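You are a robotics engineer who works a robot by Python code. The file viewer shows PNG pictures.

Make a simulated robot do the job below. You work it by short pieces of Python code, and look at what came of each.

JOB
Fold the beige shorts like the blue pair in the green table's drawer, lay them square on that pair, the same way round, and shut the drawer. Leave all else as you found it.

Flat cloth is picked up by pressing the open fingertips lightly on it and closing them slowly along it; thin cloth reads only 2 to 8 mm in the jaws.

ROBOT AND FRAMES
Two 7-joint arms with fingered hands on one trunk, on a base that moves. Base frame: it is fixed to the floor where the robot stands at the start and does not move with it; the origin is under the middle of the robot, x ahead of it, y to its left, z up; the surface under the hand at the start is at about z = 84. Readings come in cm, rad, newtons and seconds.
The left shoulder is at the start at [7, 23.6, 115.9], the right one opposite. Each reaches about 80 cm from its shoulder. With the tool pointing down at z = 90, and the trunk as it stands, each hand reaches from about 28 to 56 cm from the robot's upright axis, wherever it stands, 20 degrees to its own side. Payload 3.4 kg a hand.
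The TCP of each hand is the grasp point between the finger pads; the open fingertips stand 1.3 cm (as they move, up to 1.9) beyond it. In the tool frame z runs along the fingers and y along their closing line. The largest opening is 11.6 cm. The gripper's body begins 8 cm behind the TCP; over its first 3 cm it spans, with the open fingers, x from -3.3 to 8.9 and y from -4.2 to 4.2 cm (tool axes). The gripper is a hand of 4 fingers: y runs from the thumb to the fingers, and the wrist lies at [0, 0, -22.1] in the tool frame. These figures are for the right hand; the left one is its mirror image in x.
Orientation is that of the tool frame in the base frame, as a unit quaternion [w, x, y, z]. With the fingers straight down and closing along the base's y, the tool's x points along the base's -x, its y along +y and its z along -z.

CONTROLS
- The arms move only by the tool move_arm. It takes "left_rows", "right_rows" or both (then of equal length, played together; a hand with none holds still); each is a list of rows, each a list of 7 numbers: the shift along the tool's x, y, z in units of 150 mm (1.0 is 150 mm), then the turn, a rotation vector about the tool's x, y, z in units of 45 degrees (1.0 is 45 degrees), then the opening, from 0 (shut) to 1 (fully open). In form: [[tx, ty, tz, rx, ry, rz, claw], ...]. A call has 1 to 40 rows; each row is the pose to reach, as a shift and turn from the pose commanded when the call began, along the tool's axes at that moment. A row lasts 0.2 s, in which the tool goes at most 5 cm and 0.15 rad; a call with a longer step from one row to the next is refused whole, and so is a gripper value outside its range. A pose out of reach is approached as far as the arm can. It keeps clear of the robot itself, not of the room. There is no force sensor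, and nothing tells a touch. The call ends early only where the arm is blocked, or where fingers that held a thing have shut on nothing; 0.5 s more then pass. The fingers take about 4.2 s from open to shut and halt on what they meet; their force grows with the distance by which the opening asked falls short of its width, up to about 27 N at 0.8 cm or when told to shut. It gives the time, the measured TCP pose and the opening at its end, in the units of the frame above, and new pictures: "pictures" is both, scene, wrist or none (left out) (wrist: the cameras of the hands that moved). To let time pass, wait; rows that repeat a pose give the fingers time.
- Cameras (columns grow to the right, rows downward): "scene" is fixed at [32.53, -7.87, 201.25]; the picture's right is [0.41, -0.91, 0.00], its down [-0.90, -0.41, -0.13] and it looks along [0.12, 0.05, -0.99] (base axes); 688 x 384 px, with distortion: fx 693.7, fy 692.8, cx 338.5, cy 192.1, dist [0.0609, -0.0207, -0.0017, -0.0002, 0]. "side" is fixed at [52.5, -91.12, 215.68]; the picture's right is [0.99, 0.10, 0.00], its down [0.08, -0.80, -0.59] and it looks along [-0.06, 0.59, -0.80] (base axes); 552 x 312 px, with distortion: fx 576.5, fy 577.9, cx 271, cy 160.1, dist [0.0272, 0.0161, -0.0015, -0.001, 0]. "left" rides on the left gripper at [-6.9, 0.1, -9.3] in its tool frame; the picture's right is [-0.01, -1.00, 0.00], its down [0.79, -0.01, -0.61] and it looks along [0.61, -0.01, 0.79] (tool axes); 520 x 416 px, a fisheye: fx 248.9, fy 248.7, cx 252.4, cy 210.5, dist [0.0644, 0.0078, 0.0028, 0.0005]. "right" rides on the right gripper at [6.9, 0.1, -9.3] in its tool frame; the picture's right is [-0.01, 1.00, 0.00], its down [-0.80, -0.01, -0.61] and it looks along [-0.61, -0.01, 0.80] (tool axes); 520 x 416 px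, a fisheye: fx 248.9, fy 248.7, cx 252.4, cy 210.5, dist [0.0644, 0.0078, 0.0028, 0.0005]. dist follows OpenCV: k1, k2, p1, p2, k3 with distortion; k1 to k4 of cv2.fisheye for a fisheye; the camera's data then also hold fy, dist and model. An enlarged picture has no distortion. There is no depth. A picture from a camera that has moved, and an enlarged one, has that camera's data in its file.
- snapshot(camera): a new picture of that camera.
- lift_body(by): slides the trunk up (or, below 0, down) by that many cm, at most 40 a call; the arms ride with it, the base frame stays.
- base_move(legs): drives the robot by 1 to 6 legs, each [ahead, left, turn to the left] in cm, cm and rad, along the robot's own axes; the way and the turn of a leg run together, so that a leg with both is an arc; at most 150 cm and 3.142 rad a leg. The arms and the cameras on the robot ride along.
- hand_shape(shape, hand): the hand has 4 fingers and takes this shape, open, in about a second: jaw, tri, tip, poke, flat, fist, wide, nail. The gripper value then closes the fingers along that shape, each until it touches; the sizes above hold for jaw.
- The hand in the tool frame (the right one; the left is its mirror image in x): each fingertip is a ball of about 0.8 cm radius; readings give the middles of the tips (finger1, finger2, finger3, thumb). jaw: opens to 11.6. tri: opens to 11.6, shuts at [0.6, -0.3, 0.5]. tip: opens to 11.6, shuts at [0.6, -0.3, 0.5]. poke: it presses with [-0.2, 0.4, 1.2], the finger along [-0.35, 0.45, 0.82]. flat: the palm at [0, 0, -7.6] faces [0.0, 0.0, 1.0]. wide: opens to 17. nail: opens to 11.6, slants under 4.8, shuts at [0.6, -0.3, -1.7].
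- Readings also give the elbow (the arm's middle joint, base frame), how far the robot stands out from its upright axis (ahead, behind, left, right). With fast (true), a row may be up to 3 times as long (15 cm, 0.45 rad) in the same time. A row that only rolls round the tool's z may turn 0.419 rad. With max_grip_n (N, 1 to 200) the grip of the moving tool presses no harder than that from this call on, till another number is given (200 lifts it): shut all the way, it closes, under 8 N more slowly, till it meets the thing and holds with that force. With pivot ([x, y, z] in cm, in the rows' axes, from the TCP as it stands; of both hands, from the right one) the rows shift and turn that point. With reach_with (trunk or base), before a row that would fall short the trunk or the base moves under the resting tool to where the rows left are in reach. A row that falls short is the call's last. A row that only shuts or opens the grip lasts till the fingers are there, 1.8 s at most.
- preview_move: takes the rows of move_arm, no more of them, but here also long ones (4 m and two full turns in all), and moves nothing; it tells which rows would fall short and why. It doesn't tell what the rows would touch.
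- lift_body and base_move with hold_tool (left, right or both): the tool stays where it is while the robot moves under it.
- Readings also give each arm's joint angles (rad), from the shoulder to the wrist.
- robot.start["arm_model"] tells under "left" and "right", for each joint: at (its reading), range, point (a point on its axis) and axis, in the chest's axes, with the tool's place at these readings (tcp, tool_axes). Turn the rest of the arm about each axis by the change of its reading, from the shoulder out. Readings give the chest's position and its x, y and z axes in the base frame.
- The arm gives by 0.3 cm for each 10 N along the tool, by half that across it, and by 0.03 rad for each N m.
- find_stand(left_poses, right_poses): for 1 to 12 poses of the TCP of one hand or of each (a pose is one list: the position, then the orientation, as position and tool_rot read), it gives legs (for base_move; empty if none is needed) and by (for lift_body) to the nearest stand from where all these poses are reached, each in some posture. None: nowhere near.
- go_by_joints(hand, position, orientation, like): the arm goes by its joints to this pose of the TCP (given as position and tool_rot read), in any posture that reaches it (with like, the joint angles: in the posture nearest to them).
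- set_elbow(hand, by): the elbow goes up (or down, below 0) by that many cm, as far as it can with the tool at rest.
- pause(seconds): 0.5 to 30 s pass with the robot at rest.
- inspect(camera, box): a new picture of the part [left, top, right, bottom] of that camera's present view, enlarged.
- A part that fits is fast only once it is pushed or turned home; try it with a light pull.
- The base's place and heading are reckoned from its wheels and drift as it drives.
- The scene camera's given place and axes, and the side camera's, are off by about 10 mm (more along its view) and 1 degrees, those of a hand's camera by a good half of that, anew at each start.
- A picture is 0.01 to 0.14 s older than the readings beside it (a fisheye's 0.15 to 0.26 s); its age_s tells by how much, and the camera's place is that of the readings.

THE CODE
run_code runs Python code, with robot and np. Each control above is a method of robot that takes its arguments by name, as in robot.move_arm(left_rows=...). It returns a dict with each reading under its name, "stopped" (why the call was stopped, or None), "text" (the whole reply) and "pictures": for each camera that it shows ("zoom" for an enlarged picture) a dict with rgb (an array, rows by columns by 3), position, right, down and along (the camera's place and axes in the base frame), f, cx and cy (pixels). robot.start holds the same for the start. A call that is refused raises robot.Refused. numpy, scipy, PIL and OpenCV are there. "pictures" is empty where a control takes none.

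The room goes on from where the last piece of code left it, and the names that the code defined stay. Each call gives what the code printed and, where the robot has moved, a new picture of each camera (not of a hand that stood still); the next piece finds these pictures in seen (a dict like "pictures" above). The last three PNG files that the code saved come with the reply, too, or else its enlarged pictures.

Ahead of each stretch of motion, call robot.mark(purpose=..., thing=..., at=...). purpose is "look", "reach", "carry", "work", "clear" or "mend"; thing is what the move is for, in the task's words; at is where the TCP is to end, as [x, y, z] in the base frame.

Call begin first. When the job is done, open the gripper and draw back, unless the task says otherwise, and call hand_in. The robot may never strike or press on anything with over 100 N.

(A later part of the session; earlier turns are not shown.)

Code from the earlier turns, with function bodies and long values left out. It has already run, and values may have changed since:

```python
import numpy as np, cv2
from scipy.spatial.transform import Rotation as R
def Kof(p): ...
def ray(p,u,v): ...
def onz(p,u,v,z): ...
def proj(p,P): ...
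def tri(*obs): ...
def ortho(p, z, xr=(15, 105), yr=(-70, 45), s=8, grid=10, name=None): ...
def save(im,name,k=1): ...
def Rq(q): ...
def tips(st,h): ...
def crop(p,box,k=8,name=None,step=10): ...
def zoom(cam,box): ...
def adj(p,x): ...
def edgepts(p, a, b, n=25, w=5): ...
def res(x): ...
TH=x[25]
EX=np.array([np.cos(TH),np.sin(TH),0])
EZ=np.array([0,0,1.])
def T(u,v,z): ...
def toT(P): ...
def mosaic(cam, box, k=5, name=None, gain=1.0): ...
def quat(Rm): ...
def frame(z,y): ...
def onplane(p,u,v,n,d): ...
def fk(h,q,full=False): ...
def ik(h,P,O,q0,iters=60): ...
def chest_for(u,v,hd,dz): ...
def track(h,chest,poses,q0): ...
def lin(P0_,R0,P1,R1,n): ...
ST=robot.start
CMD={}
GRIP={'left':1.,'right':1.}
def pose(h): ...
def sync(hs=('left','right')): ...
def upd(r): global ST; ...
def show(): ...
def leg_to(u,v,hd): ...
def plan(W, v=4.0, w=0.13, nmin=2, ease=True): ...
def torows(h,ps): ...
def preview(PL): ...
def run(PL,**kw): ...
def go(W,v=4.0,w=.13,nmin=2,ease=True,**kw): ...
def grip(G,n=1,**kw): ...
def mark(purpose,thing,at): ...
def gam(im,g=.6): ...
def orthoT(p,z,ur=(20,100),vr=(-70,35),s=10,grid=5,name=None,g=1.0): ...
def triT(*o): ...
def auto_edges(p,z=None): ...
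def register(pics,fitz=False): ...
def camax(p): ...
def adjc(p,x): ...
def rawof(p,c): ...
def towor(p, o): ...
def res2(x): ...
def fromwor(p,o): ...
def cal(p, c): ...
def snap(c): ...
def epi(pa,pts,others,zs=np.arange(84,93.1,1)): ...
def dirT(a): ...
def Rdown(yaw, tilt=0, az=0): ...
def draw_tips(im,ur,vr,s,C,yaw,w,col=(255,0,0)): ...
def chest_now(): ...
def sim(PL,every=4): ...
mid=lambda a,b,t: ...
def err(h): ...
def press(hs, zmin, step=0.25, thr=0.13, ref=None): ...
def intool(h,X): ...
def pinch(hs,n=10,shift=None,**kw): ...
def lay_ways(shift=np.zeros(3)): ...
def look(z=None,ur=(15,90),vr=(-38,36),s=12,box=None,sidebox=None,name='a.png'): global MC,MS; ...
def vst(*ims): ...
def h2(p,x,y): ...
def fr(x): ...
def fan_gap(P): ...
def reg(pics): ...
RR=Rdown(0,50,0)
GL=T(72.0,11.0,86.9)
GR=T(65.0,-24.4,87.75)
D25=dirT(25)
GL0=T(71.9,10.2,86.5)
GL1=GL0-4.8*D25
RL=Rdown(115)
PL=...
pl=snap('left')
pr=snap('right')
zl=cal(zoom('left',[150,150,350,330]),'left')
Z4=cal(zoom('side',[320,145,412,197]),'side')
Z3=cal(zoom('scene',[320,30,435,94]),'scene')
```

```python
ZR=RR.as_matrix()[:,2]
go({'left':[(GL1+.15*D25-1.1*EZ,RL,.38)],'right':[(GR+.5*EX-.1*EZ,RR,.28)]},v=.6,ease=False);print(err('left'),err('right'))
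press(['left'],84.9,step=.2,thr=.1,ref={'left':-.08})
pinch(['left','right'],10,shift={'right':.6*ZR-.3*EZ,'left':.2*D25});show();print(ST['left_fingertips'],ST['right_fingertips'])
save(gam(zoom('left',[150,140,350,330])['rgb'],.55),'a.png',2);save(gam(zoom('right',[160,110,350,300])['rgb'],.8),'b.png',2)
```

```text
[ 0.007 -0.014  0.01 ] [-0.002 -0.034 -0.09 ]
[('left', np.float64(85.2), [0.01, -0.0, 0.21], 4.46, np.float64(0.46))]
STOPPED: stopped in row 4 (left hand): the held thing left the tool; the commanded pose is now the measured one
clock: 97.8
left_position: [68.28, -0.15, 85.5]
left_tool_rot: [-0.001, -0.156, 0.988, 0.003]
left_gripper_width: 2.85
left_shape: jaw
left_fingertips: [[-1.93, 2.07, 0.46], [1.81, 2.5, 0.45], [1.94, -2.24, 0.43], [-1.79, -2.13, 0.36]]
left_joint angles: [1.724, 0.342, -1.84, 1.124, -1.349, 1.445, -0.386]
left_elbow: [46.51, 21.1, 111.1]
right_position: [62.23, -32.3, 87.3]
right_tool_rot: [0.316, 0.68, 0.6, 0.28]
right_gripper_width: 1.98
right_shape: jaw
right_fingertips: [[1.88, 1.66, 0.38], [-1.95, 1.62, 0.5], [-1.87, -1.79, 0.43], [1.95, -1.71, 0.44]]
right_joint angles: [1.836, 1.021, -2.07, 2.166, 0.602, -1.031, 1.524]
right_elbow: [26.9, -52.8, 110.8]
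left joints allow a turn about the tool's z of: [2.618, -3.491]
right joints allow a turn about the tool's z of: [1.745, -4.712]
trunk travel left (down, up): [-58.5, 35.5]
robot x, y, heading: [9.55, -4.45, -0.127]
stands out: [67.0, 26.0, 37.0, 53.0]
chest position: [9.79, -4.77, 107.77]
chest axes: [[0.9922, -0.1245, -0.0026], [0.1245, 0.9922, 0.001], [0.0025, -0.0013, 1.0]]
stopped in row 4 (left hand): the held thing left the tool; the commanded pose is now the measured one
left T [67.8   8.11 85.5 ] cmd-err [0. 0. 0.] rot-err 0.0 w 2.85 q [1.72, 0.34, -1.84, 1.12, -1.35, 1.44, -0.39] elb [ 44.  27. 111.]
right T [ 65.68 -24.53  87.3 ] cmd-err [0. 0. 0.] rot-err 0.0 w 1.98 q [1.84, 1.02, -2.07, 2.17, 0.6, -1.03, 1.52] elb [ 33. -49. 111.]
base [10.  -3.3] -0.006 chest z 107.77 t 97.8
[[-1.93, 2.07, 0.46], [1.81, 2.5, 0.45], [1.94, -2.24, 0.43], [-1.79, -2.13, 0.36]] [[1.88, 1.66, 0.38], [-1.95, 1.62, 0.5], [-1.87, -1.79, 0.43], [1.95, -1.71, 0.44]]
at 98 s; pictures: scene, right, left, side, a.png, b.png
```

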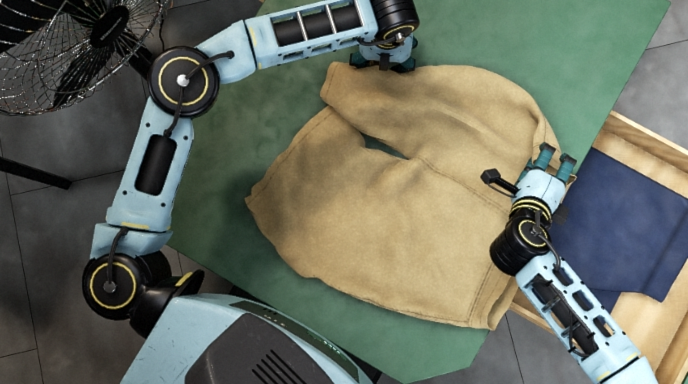

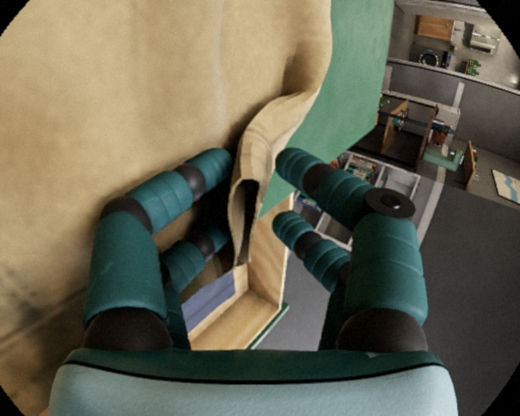

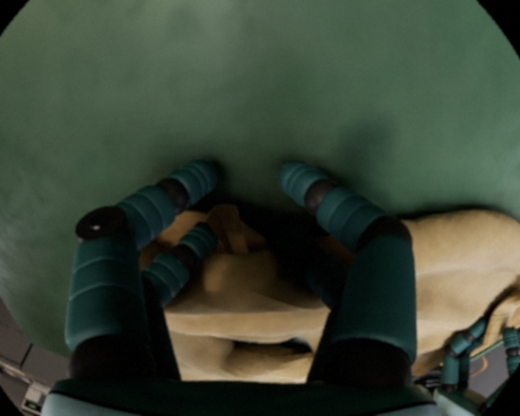

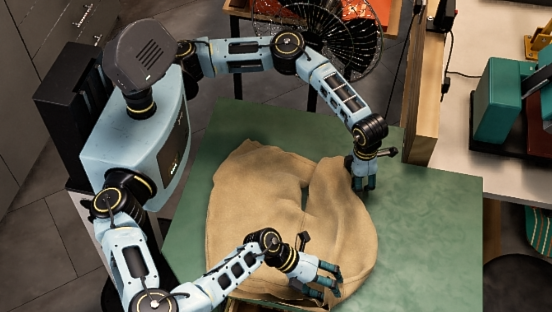

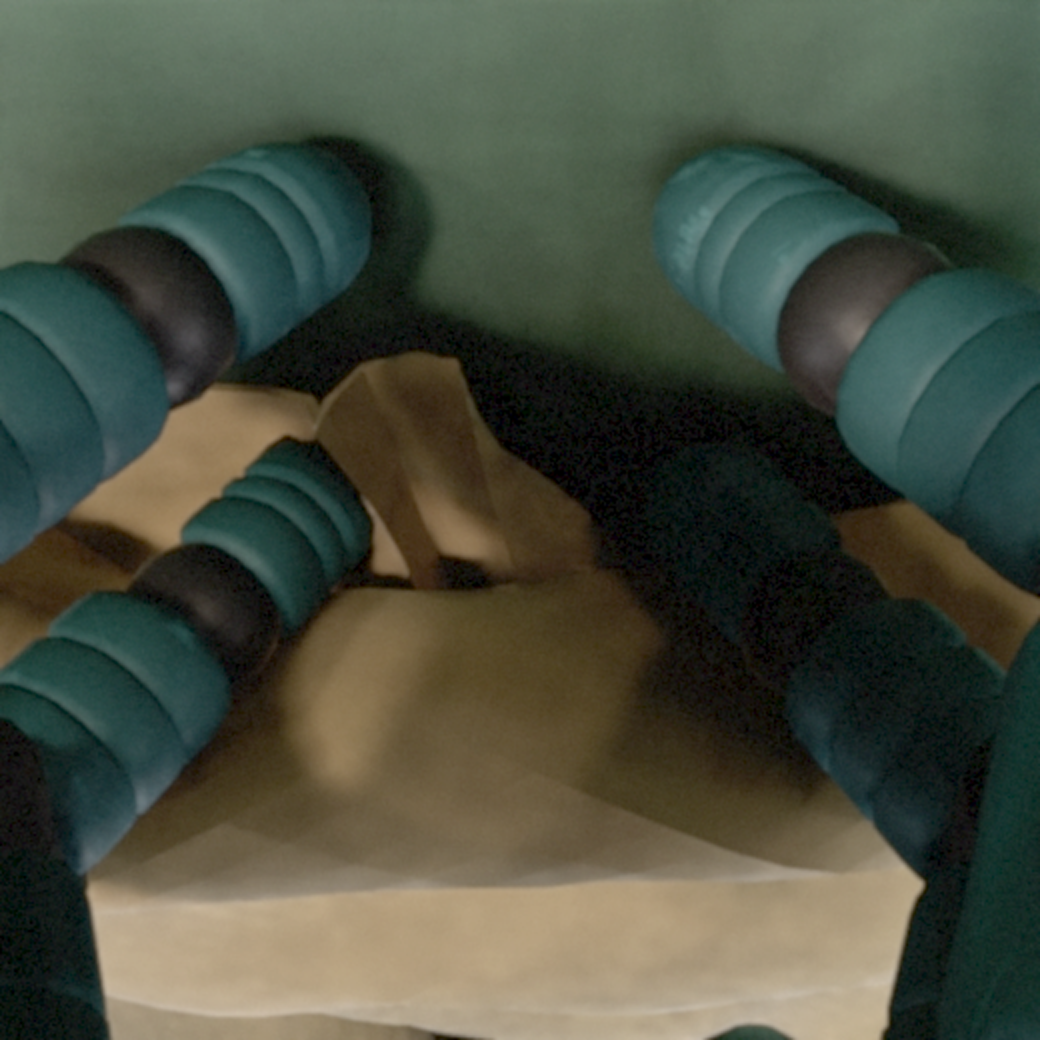

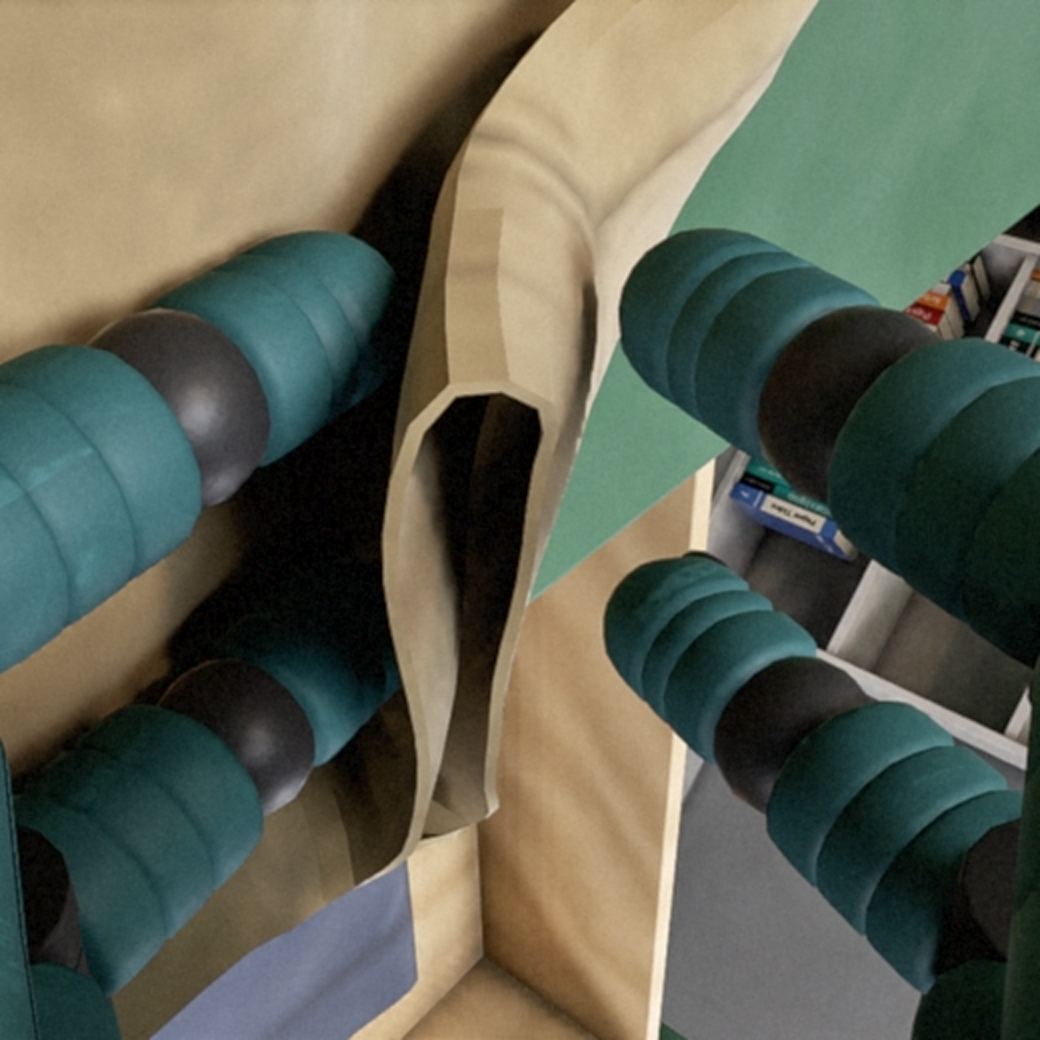

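```python
GRIP['left']=.24;GRIP['right']=.17
CMD_=dict(CMD)
PL={'left':[(CMD['left'][0]-.2*EZ,CMD['left'][1],max(0,.24*(1-(i+1)/6))) for i in range(8)],
    'right':[(CMD['right'][0]+(.3*ZR-.15*EZ)*min(1,(i+1)/4),CMD['right'][1],max(0,.17*(1-(i+1)/6))) for i in range(8)]}
run(PL);show();print(ST['left_fingertips'],ST['right_fingertips'])
save(gam(zoom('left',[150,140,350,330])['rgb'],.55),'a.png',2);save(gam(zoom('right',[160,110,350,300])['rgb'],.8),'b.png',2)
```

```text
left T [67.78  8.19 85.44] cmd-err [-0.02  0.08  0.14] rot-err 0.004 w 0.0 q [1.72, 0.34, -1.84, 1.13, -1.35, 1.44, -0.38] elb [ 44.  27. 111.]
right T [ 65.86 -24.53  87.01] cmd-err [-0.05  0.    0.05] rot-err 0.0 w 1.2 q [1.83, 1.01, -2.07, 2.15, 0.6, -1.02, 1.52] elb [ 33. -49. 111.]
base [10.  -3.3] -0.004 chest z 107.78 t 100.7
[[-1.87, 0.65, 0.62], [1.93, 1.23, 0.37], [1.9, -0.25, 0.5], [-1.77, -0.18, 0.5]] [[1.88, 0.61, 0.1], [-1.93, 0.67, 0.32], [-1.87, -0.52, 0.13], [1.9, -0.95, 0.2]]
at 102 s; pictures: scene, right, left, side, a.png, b.png
```

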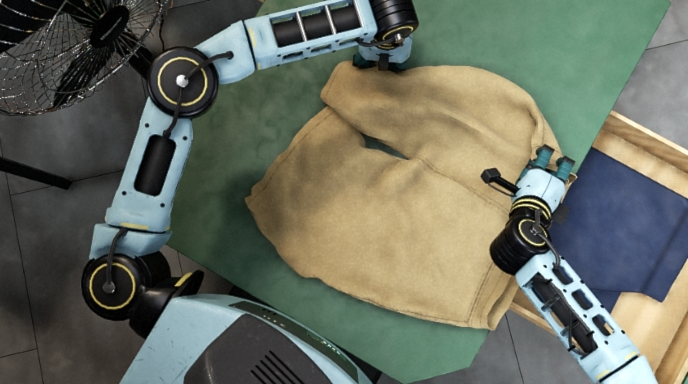

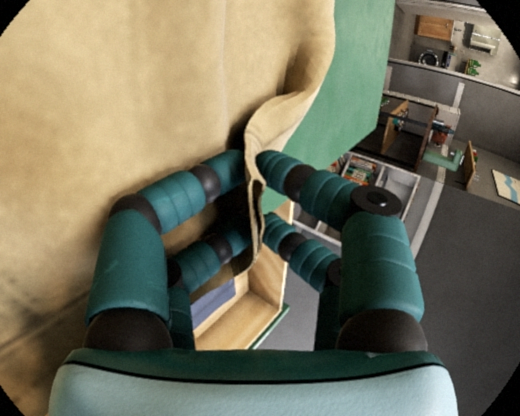

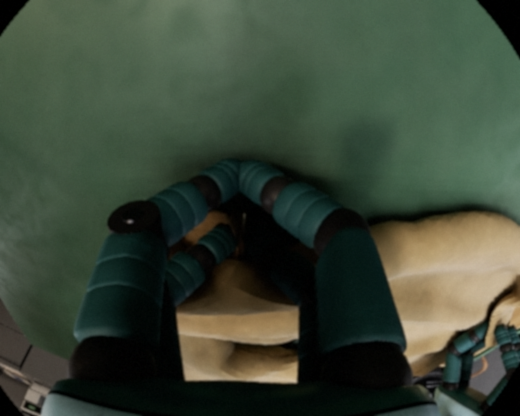

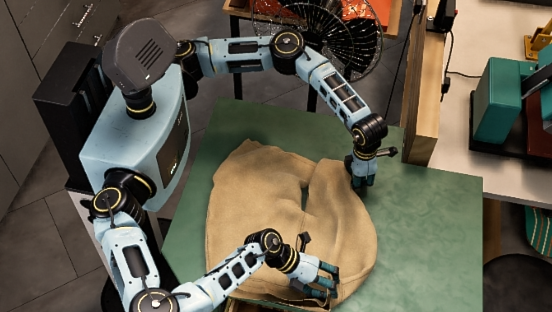

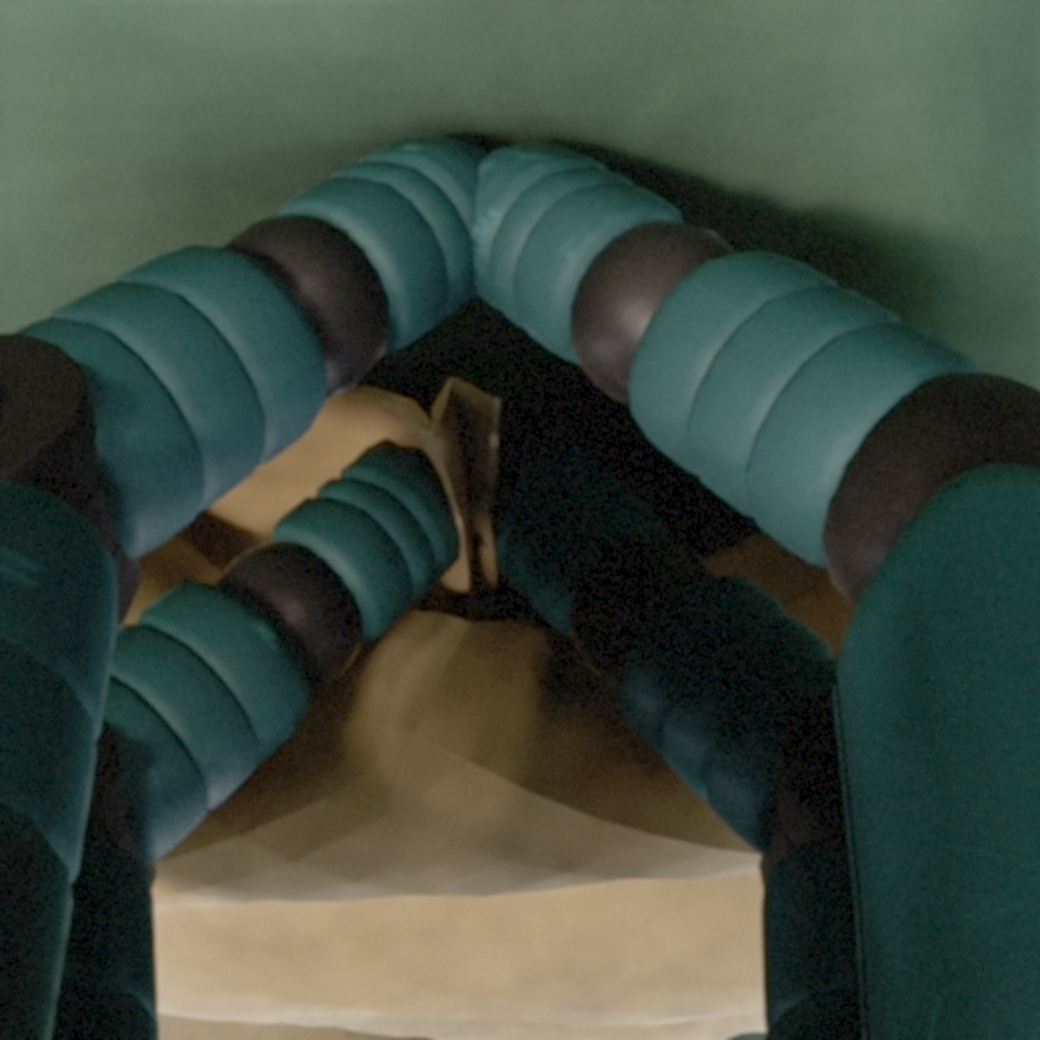

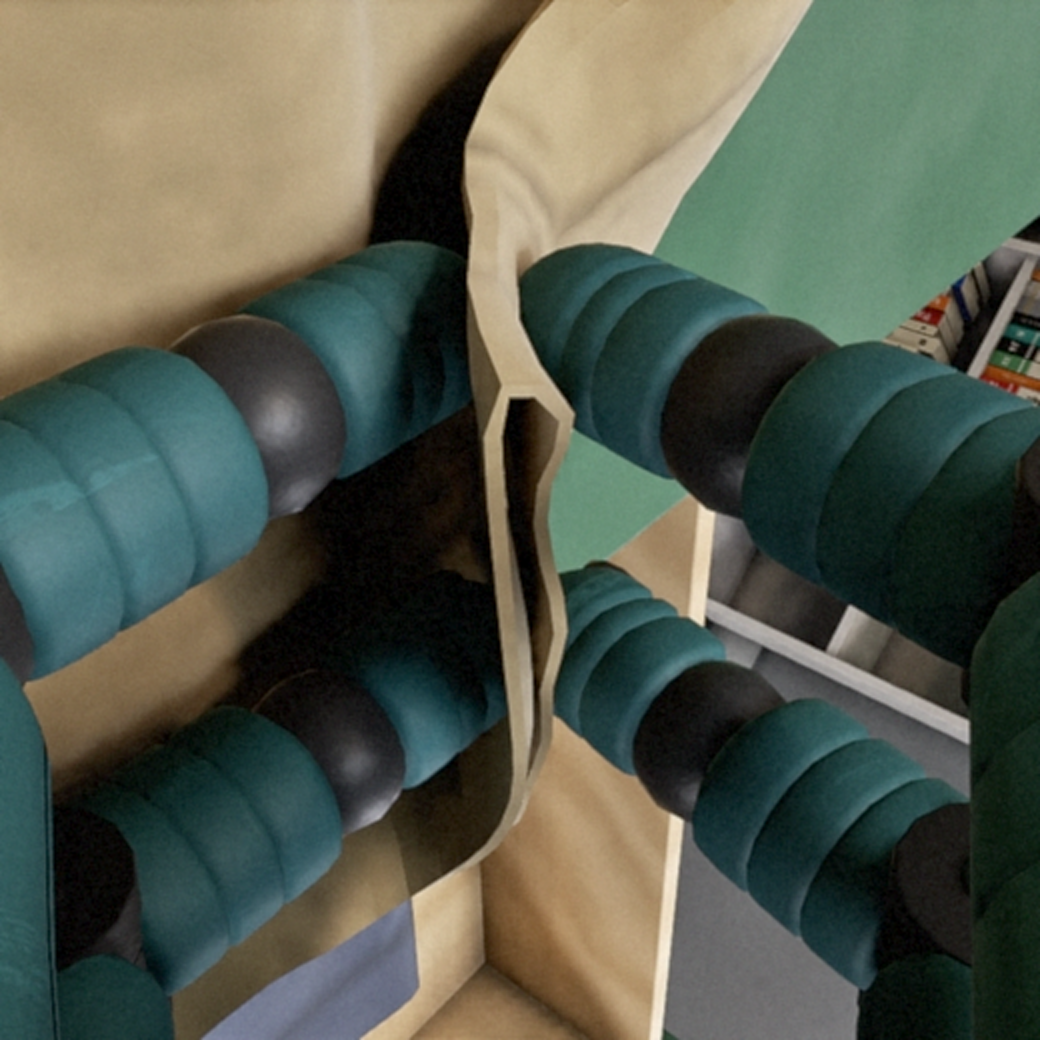

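```python
Wl=[(T(70.5,10,88.5),Rdown(122,4,25),0.),(T(71,13,96),Rdown(140,10,10),0.),(T(67,15,103.5),Rdown(160,10,0),0.),(T(60,15.3,107),Rdown(175,5,0),0.)]
Wr=[(T(66.2,-25,88.7),Rdown(12,49,12),0.),(T(65.5,-26.3,92),Rdown(35,47,35),0.),(T(63,-27.2,94.8),Rdown(58,46,58),0.),(T(59.5,-27.4,96),Rdown(75,45,75),0.)]
PL=plan({'left':Wl,'right':Wr},v=2.6,w=.11);sim(PL);preview(PL)
mark('work','the beige shorts',T(60,15.3,107))
run(PL,pictures='wrist');show();print(ST['left_fingertips'])
MS=mosaic('side',[170,50,420,312],4,'b.png');save(gam(snap('left')['rgb'],.8),'a.png',2)
```

```text
left 3 [71. 11. 91.] [ 1.81  0.36 -1.84  1.05 -1.37  1.47 -0.23] err 0.0 elb [ 43.  27. 113.] 53
left 7 [70. 14. 99.] [ 1.97  0.47 -1.81  1.16 -1.34  1.54  0.11] err 0.0 elb [ 41.  30. 117.] 51
left 11 [ 63.  15. 106.] [ 2.14  0.62 -1.78  1.38 -1.23  1.7   0.56] err 0.0 elb [ 37.  34. 120.] 48
left 13 [ 60.  15. 107.] [ 2.19  0.67 -1.77  1.48 -1.17  1.75  0.72] err 0.0 elb [ 36.  35. 121.] 47
right 3 [ 66. -25.  90.] [ 1.99  1.18 -2.14  2.08  0.99 -0.66  0.87] err 0.02 elb [ 29. -51. 112.] 34
right 7 [ 65. -27.  93.] [ 2.07  1.27 -2.12  1.91  1.91 -0.67 -0.31] err 0.01 elb [ 27. -52. 112.] 38
right 11 [ 61. -27.  96.] [ 2.02  1.28 -2.    1.75  2.31 -1.01 -0.94] err 0.0 elb [ 27. -53. 111.] 41
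right 13 [ 60. -27.  96.] [ 2.02  1.28 -1.98  1.73  2.36 -1.1  -1.04] err 0.02 elb [ 27. -52. 111.] 42
every row is in reach
left fingertips at the last pose, as now bent (base frame): [[61.1, 10.1, 106.1], [59.8, 6.5, 106.3], [61.3, 6.2, 106.3], [62.0, 9.8, 106.3]]
right fingertips at the last pose, as now bent (base frame): [[54.2, -33.2, 96.4], [57.8, -34.5, 96.3], [57.4, -35.4, 95.5], [53.8, -34.2, 95.2]]
left T [ 59.95  15.46 106.77] cmd-err [-0.05  0.16 -0.23] rot-err 0.004 w 0.0 q [2.19, 0.7, -1.76, 1.52, -1.18, 1.74, 0.73] elb [ 36.  35. 121.]
right T [ 59.51 -27.4   96.02] cmd-err [ 0.01 -0.    0.02] rot-err 0.006 w 1.2 q [1.94, 1.3, -1.87, 1.75, 2.32, -1.12, -1.02] elb [ 26. -53. 111.]
base [10.  -3.3] -0.004 chest z 107.78 t 107.1
[[-1.87, 0.65, 0.62], [1.95, 1.07, 0.32], [1.88, -0.5, 0.58], [-1.77, -0.18, 0.5]]
at 109 s; pictures: scene, right, left, side, b.png, a.png
```

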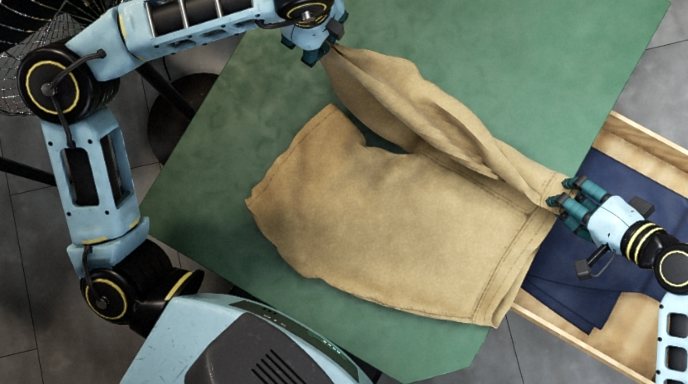

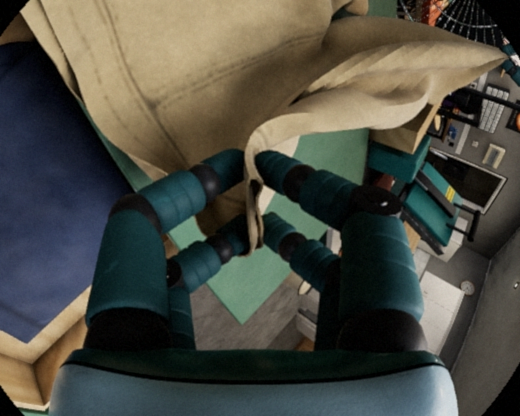

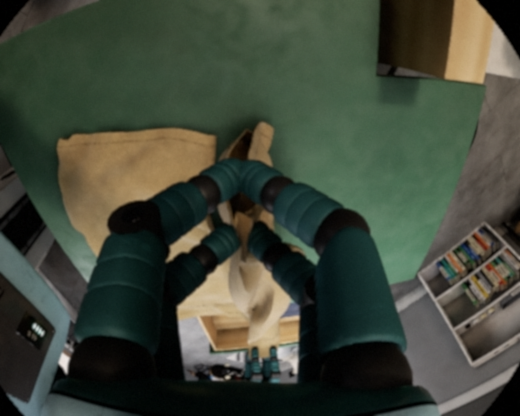

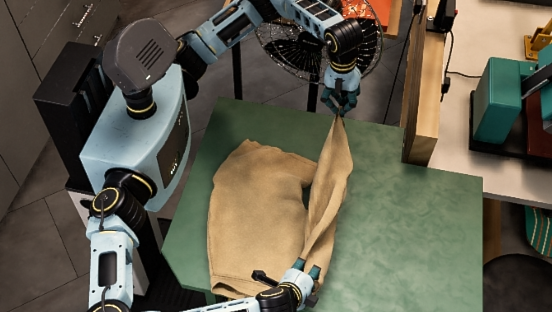

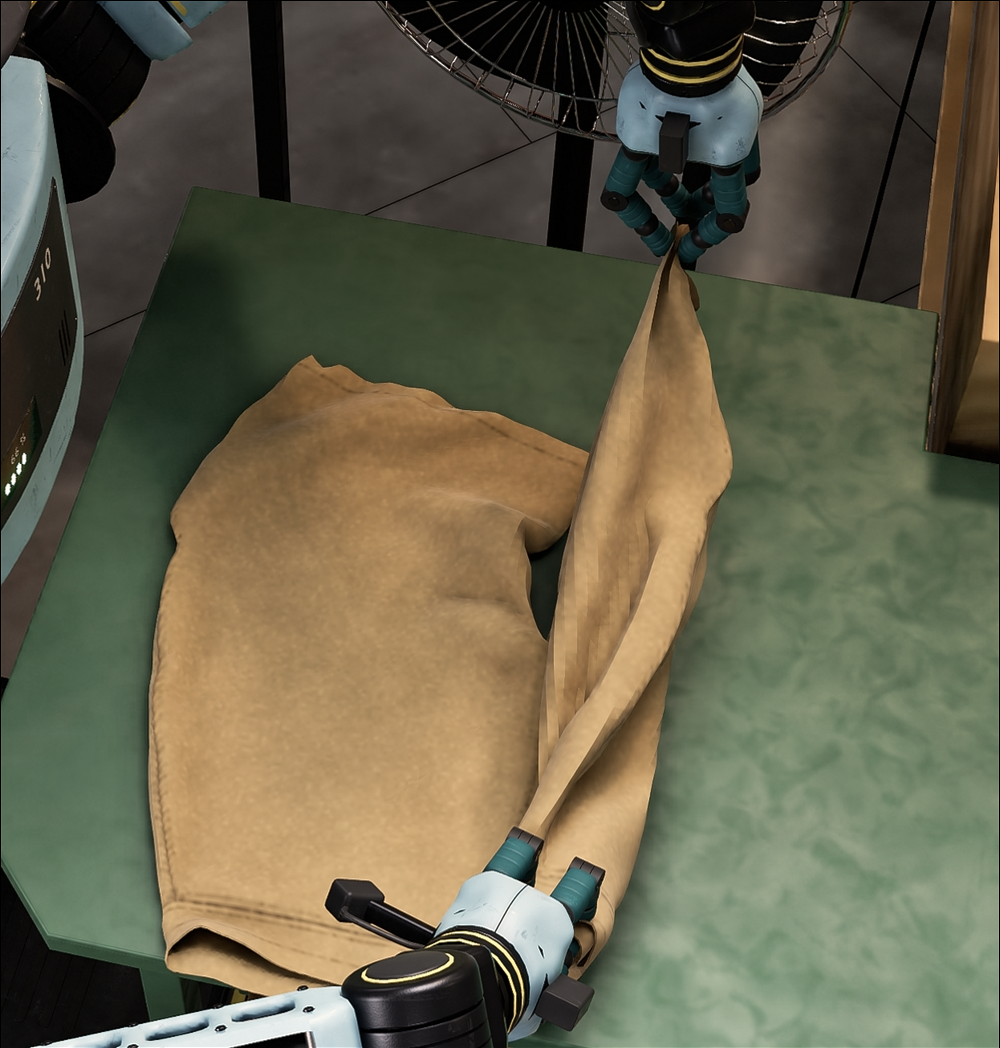

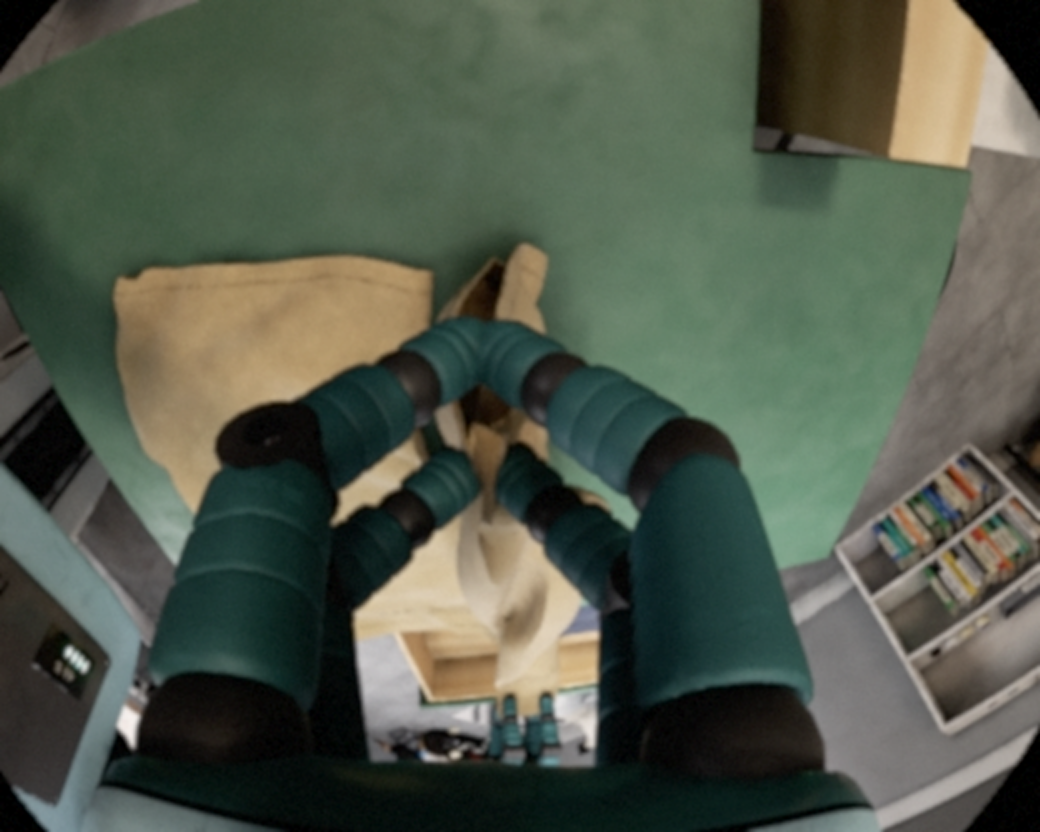

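```python
mark('work','the beige shorts',T(48,15.3,107))
upd(robot.base_move(legs=[leg_to(-2,-3.3,TH)]));sync();show()
o=reg([snap('left'),snap('right')]);look()
```

```text
left T [ 48.08  15.51 106.69] cmd-err [0. 0. 0.] rot-err 0.0 w 0.0 q [2.19, 0.69, -1.76, 1.51, -1.18, 1.74, 0.73] elb [ 24.  35. 121.]
right T [ 47.7  -27.32  95.95] cmd-err [0. 0. 0.] rot-err 0.0 w 1.2 q [1.94, 1.3, -1.87, 1.75, 2.32, -1.12, -1.02] elb [ 15. -53. 111.]
base [-1.8 -3.3] -0.004 chest z 107.78 t 111.5
offset [-0.26  -0.285  0.008] {'R': 23, 'L': 5, 'N': 14, 'F': 30}
at 115 s; pictures: scene, right, left, side, a.png, b.png
```

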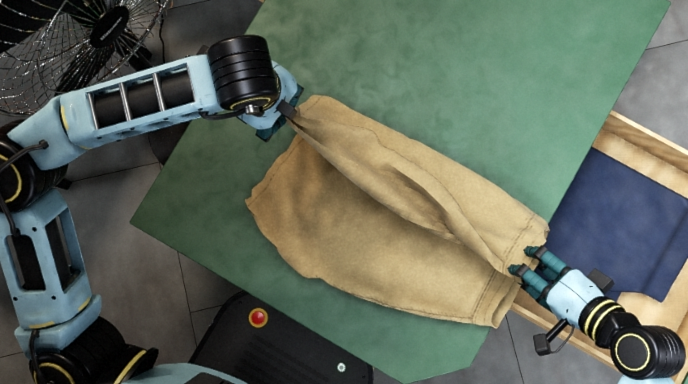

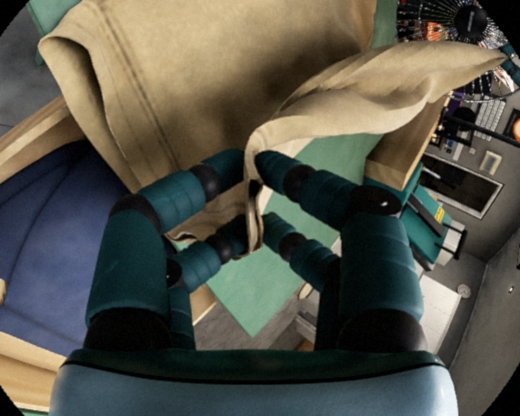

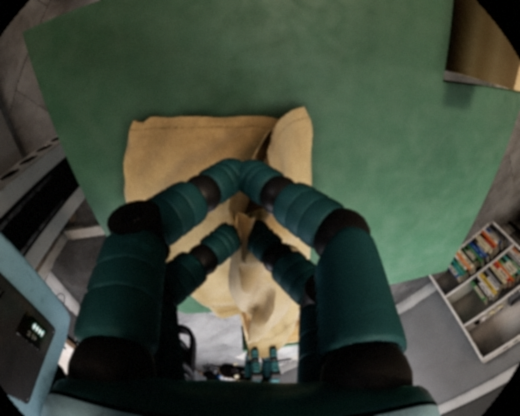

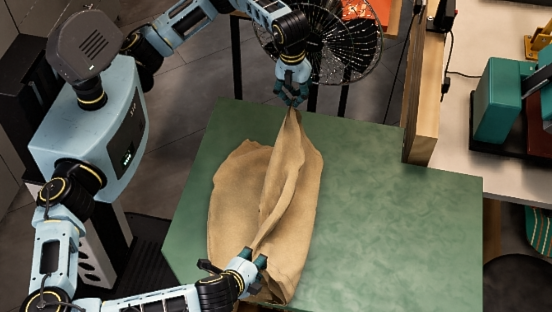

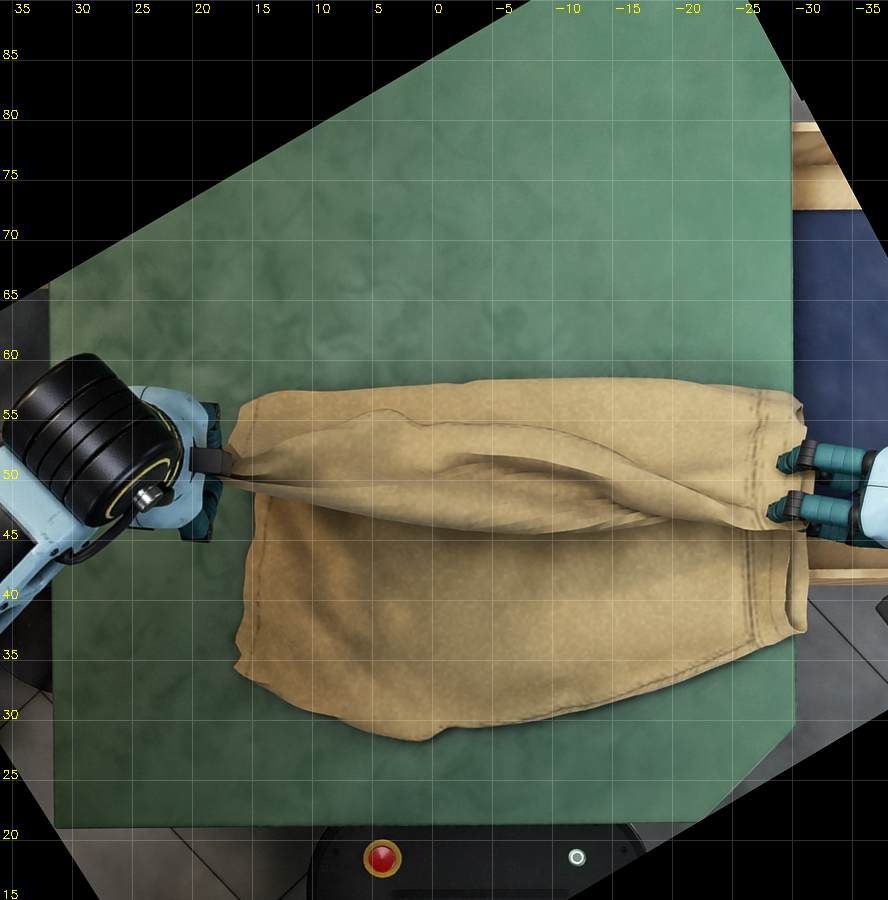

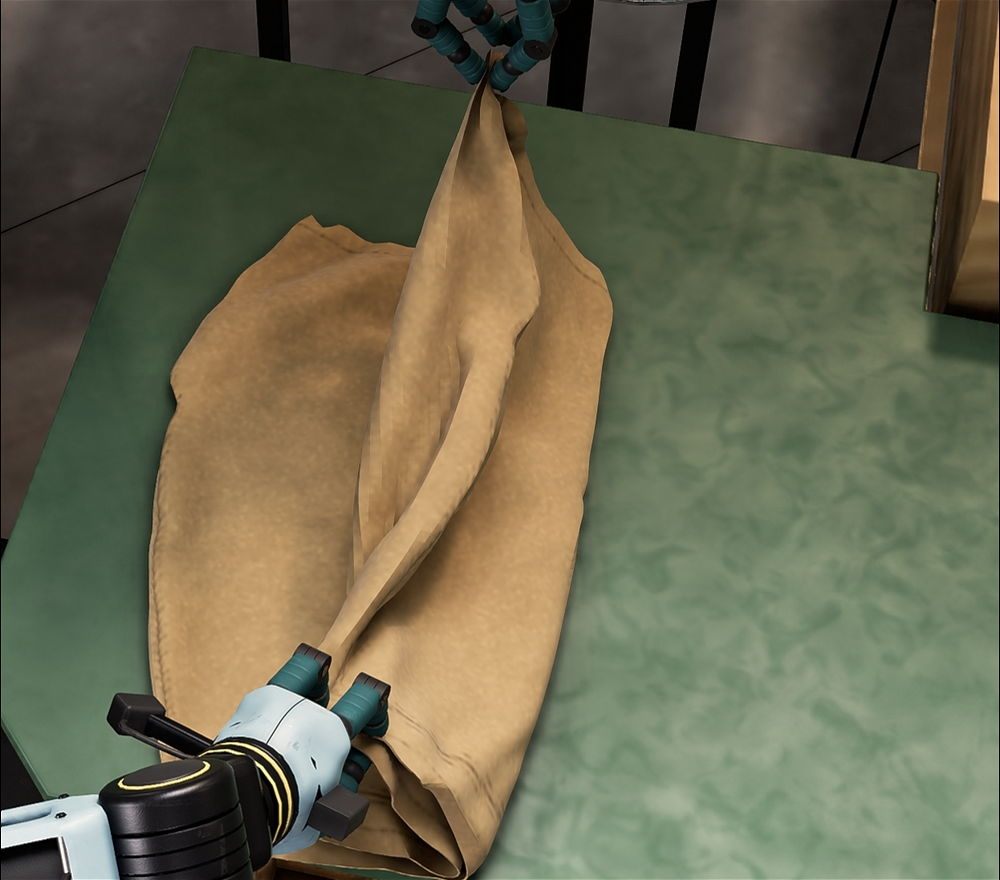

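```python
OFF=np.array([-.35,-.2,.007])
Wl=[(T(40,16.2,103.5),Rdown(177,3,0),0.),(T(32.5,16.4,96),Rdown(178,0,0),0.),(T(28.6,16.5,87.5),Rdown(178,0,0),0.)]
Wr=[(T(44.5,-27.9,94.5),Rdown(80,48,80),0.),(T(41.8,-28.1,91.5),Rdown(85,52,85),0.),(T(40.1,-28.1,87.6),Rdown(88,55,88),0.)]
PL=plan({'left':Wl,'right':Wr},v=4.2);sim(PL,3);preview(PL)
mark('work','the beige shorts',Wl[-1][0])
run(PL,pictures='wrist');show();look()
```

```text
left 2 [ 40.  16. 104.] [ 2.22  0.9  -1.77  1.9  -1.13  1.72  0.94] err 0.0 elb [ 21.  40. 119.] 38
left 5 [32. 16. 95.] [ 2.17  1.1  -1.84  2.3  -1.19  1.6   1.14] err 0.0 elb [ 18.  43. 116.] 29
left 8 [29. 16. 88.] [ 2.06  1.16 -1.99  2.46 -1.4   1.46  1.22] err 0.64 elb [ 18.  44. 113.] 25
right 2 [ 45. -28.  95.] [ 1.89  1.39 -1.88  1.8   2.38 -1.15 -1.16] err 0.0 elb [ 13. -53. 109.] 40
right 5 [ 42. -28.  91.] [ 1.81  1.45 -1.92  1.83  2.47 -1.14 -1.37] err 0.0 elb [ 11. -54. 108.] 40
right 8 [ 40. -28.  88.] [ 1.73  1.46 -1.97  1.82  2.53 -1.11 -1.55] err 0.02 elb [ 11. -54. 108.] 40
every row is in reach
left fingertips at the last pose, as now bent (base frame): [[29.9, 15.0, 86.9], [29.0, 11.3, 87.2], [30.5, 11.0, 86.9], [30.8, 14.7, 87.0]]
right fingertips at the last pose, as now bent (base frame): [[34.5, -32.0, 88.1], [38.3, -32.4, 88.0], [38.2, -33.3, 87.1], [34.4, -32.8, 86.8]]
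left T [28.55 16.52 87.54] cmd-err [-0.05  0.02  0.04] rot-err 0.005 w 0.0 q [2.05, 1.2, -1.97, 2.51, -1.43, 1.46, 1.24] elb [ 17.  45. 112.]
right T [ 40.   -28.09  87.63] cmd-err [-0.1   0.01  0.03] rot-err 0.007 w 1.2 q [1.7, 1.47, -1.92, 1.83, 2.51, -1.11, -1.53] elb [ 11. -54. 107.]
base [-1.8 -3.3] -0.004 chest z 107.72 t 119.0
at 122 s; pictures: scene, right, left, side, a.png, b.png
```

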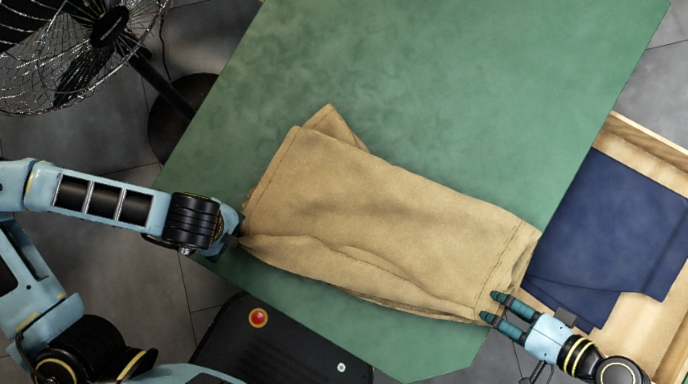

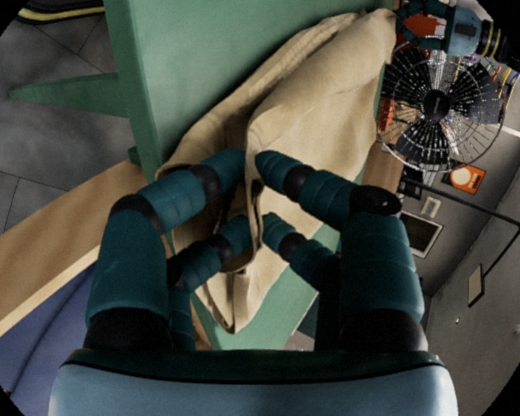

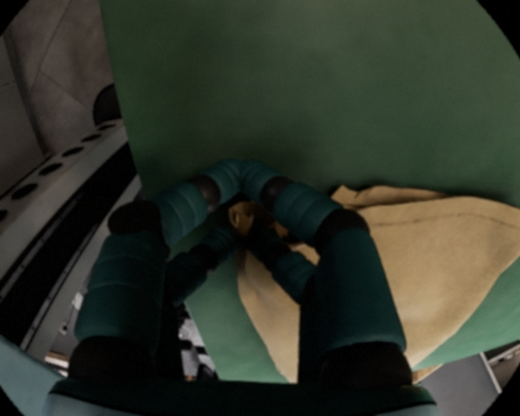

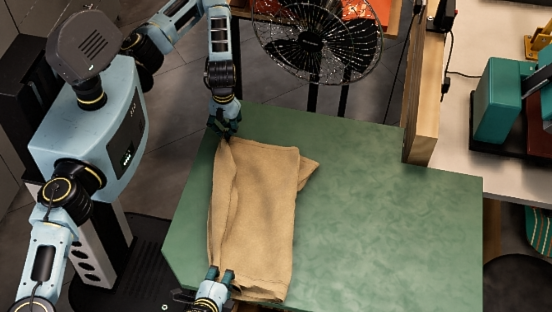

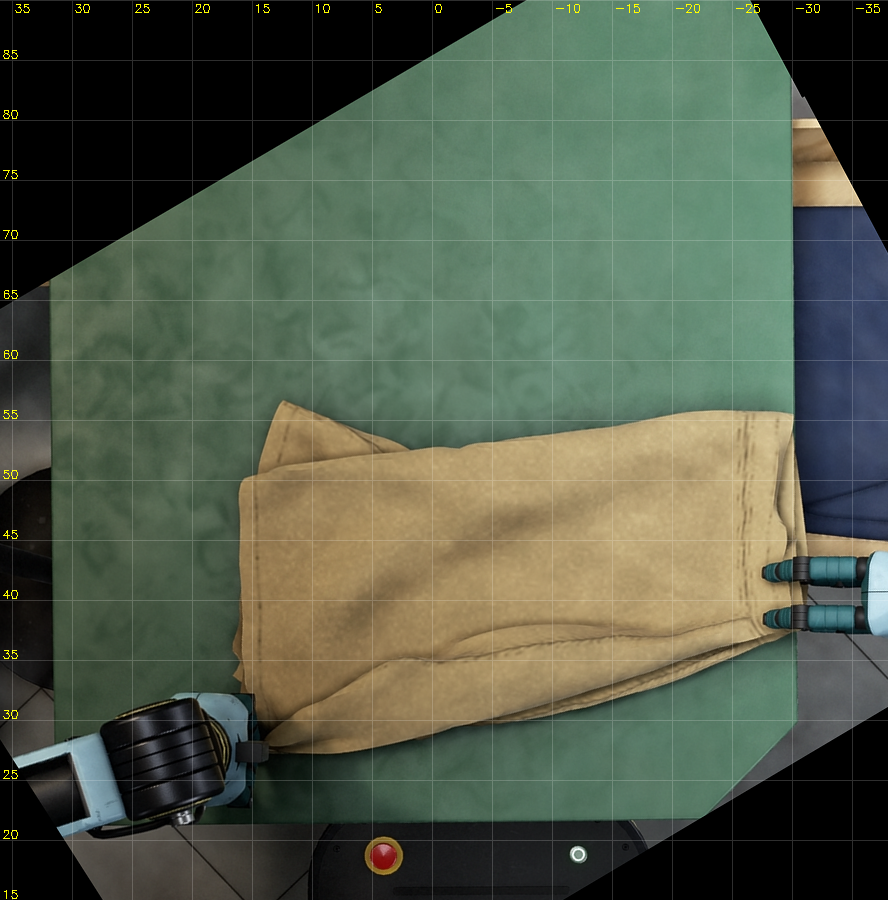

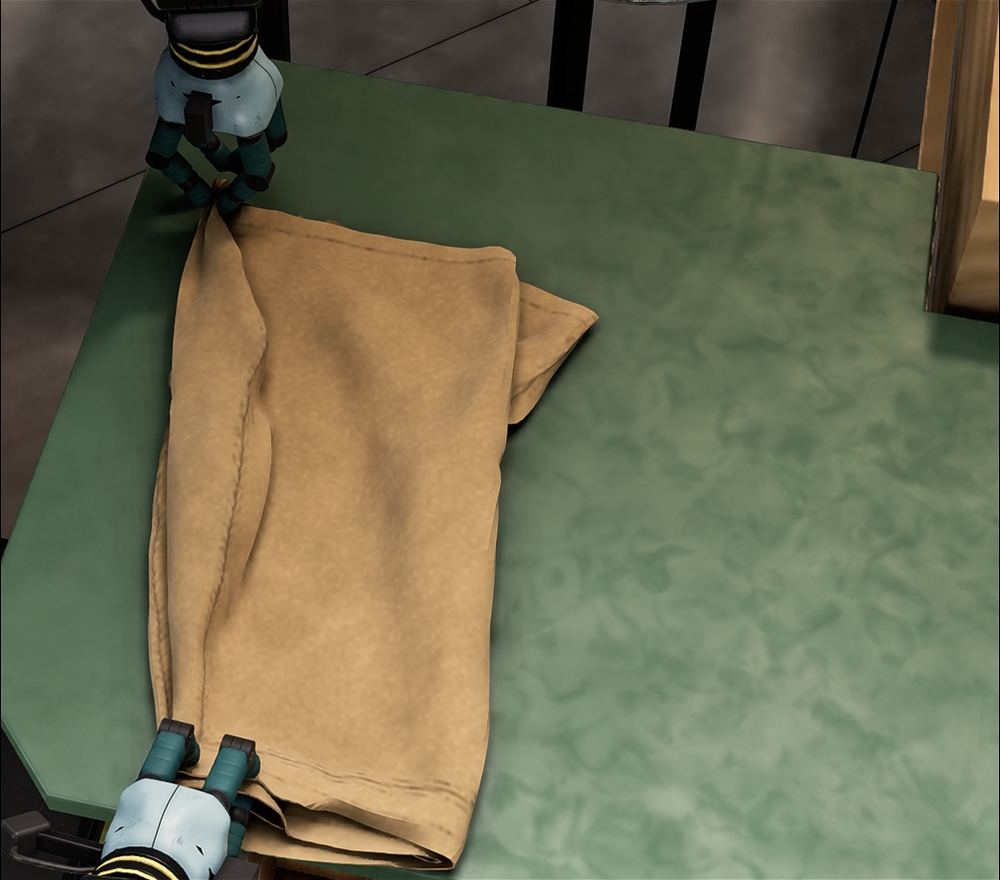

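```python
def arc(th,r,v,u0=55.3,z0=84.7): a=np.radians(th);return T(u0+r*np.cos(a),v,z0+r*np.sin(a))
def Rr_(roll,tilt=52,az=86): return Rdown(az,tilt,az)*R.from_rotvec([0,0,np.radians(roll)])
Wl=[(arc(155,27.3,16.5),Rdown(178),0.),(arc(130,27.6,16.4),Rdown(178,3,0),0.),(arc(110,27.8,16.3),Rdown(178,6,0),0.)]
Wr=[(arc(153,15.6,-28.1),Rr_(10),0.),(arc(130,15.9,-28.1),Rr_(25),0.),(arc(110,16.1,-28.1),Rr_(38),0.)]
PL=plan({'left':Wl,'right':Wr},v=3.2);preview(PL)
mark('mend','the beige shorts',Wl[-1][0])
run(PL,pictures='wrist');show();print(ST['left_fingertips'])
MS=mosaic('side',[170,50,420,312],4,'b.png');MC=mosaic('scene',[200,40,600,360],3,'a.png')
```

```text
every row is in reach
left fingertips at the last pose, as now bent (base frame): [[47.0, 12.7, 110.2], [46.1, 9.0, 110.4], [47.6, 8.7, 110.3], [47.8, 12.4, 110.4]]
right fingertips at the last pose, as now bent (base frame): [[45.1, -32.6, 101.2], [47.8, -34.4, 99.2], [46.9, -35.1, 98.5], [44.0, -33.1, 100.1]]
left T [ 45.69  16.3  110.88] cmd-err [-0.1  -0.    0.06] rot-err 0.001 w 0.0 q [2.27, 0.72, -1.73, 1.52, -1.13, 1.83, 0.79] elb [ 23.  36. 122.]
right T [ 49.69 -28.09  99.9 ] cmd-err [-0.1   0.01  0.07] rot-err 0.005 w 1.2 q [1.92, 1.14, -1.86, 1.44, 2.58, -1.34, -0.66] elb [ 18. -51. 112.]
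base [-1.8 -3.3] -0.004 chest z 107.73 t 126.7
[[-1.87, 0.65, 0.62], [1.95, 1.07, 0.32], [1.88, -0.5, 0.58], [-1.77, -0.18, 0.5]]
at 130 s; pictures: scene, right, left, side, b.png, a.png
```

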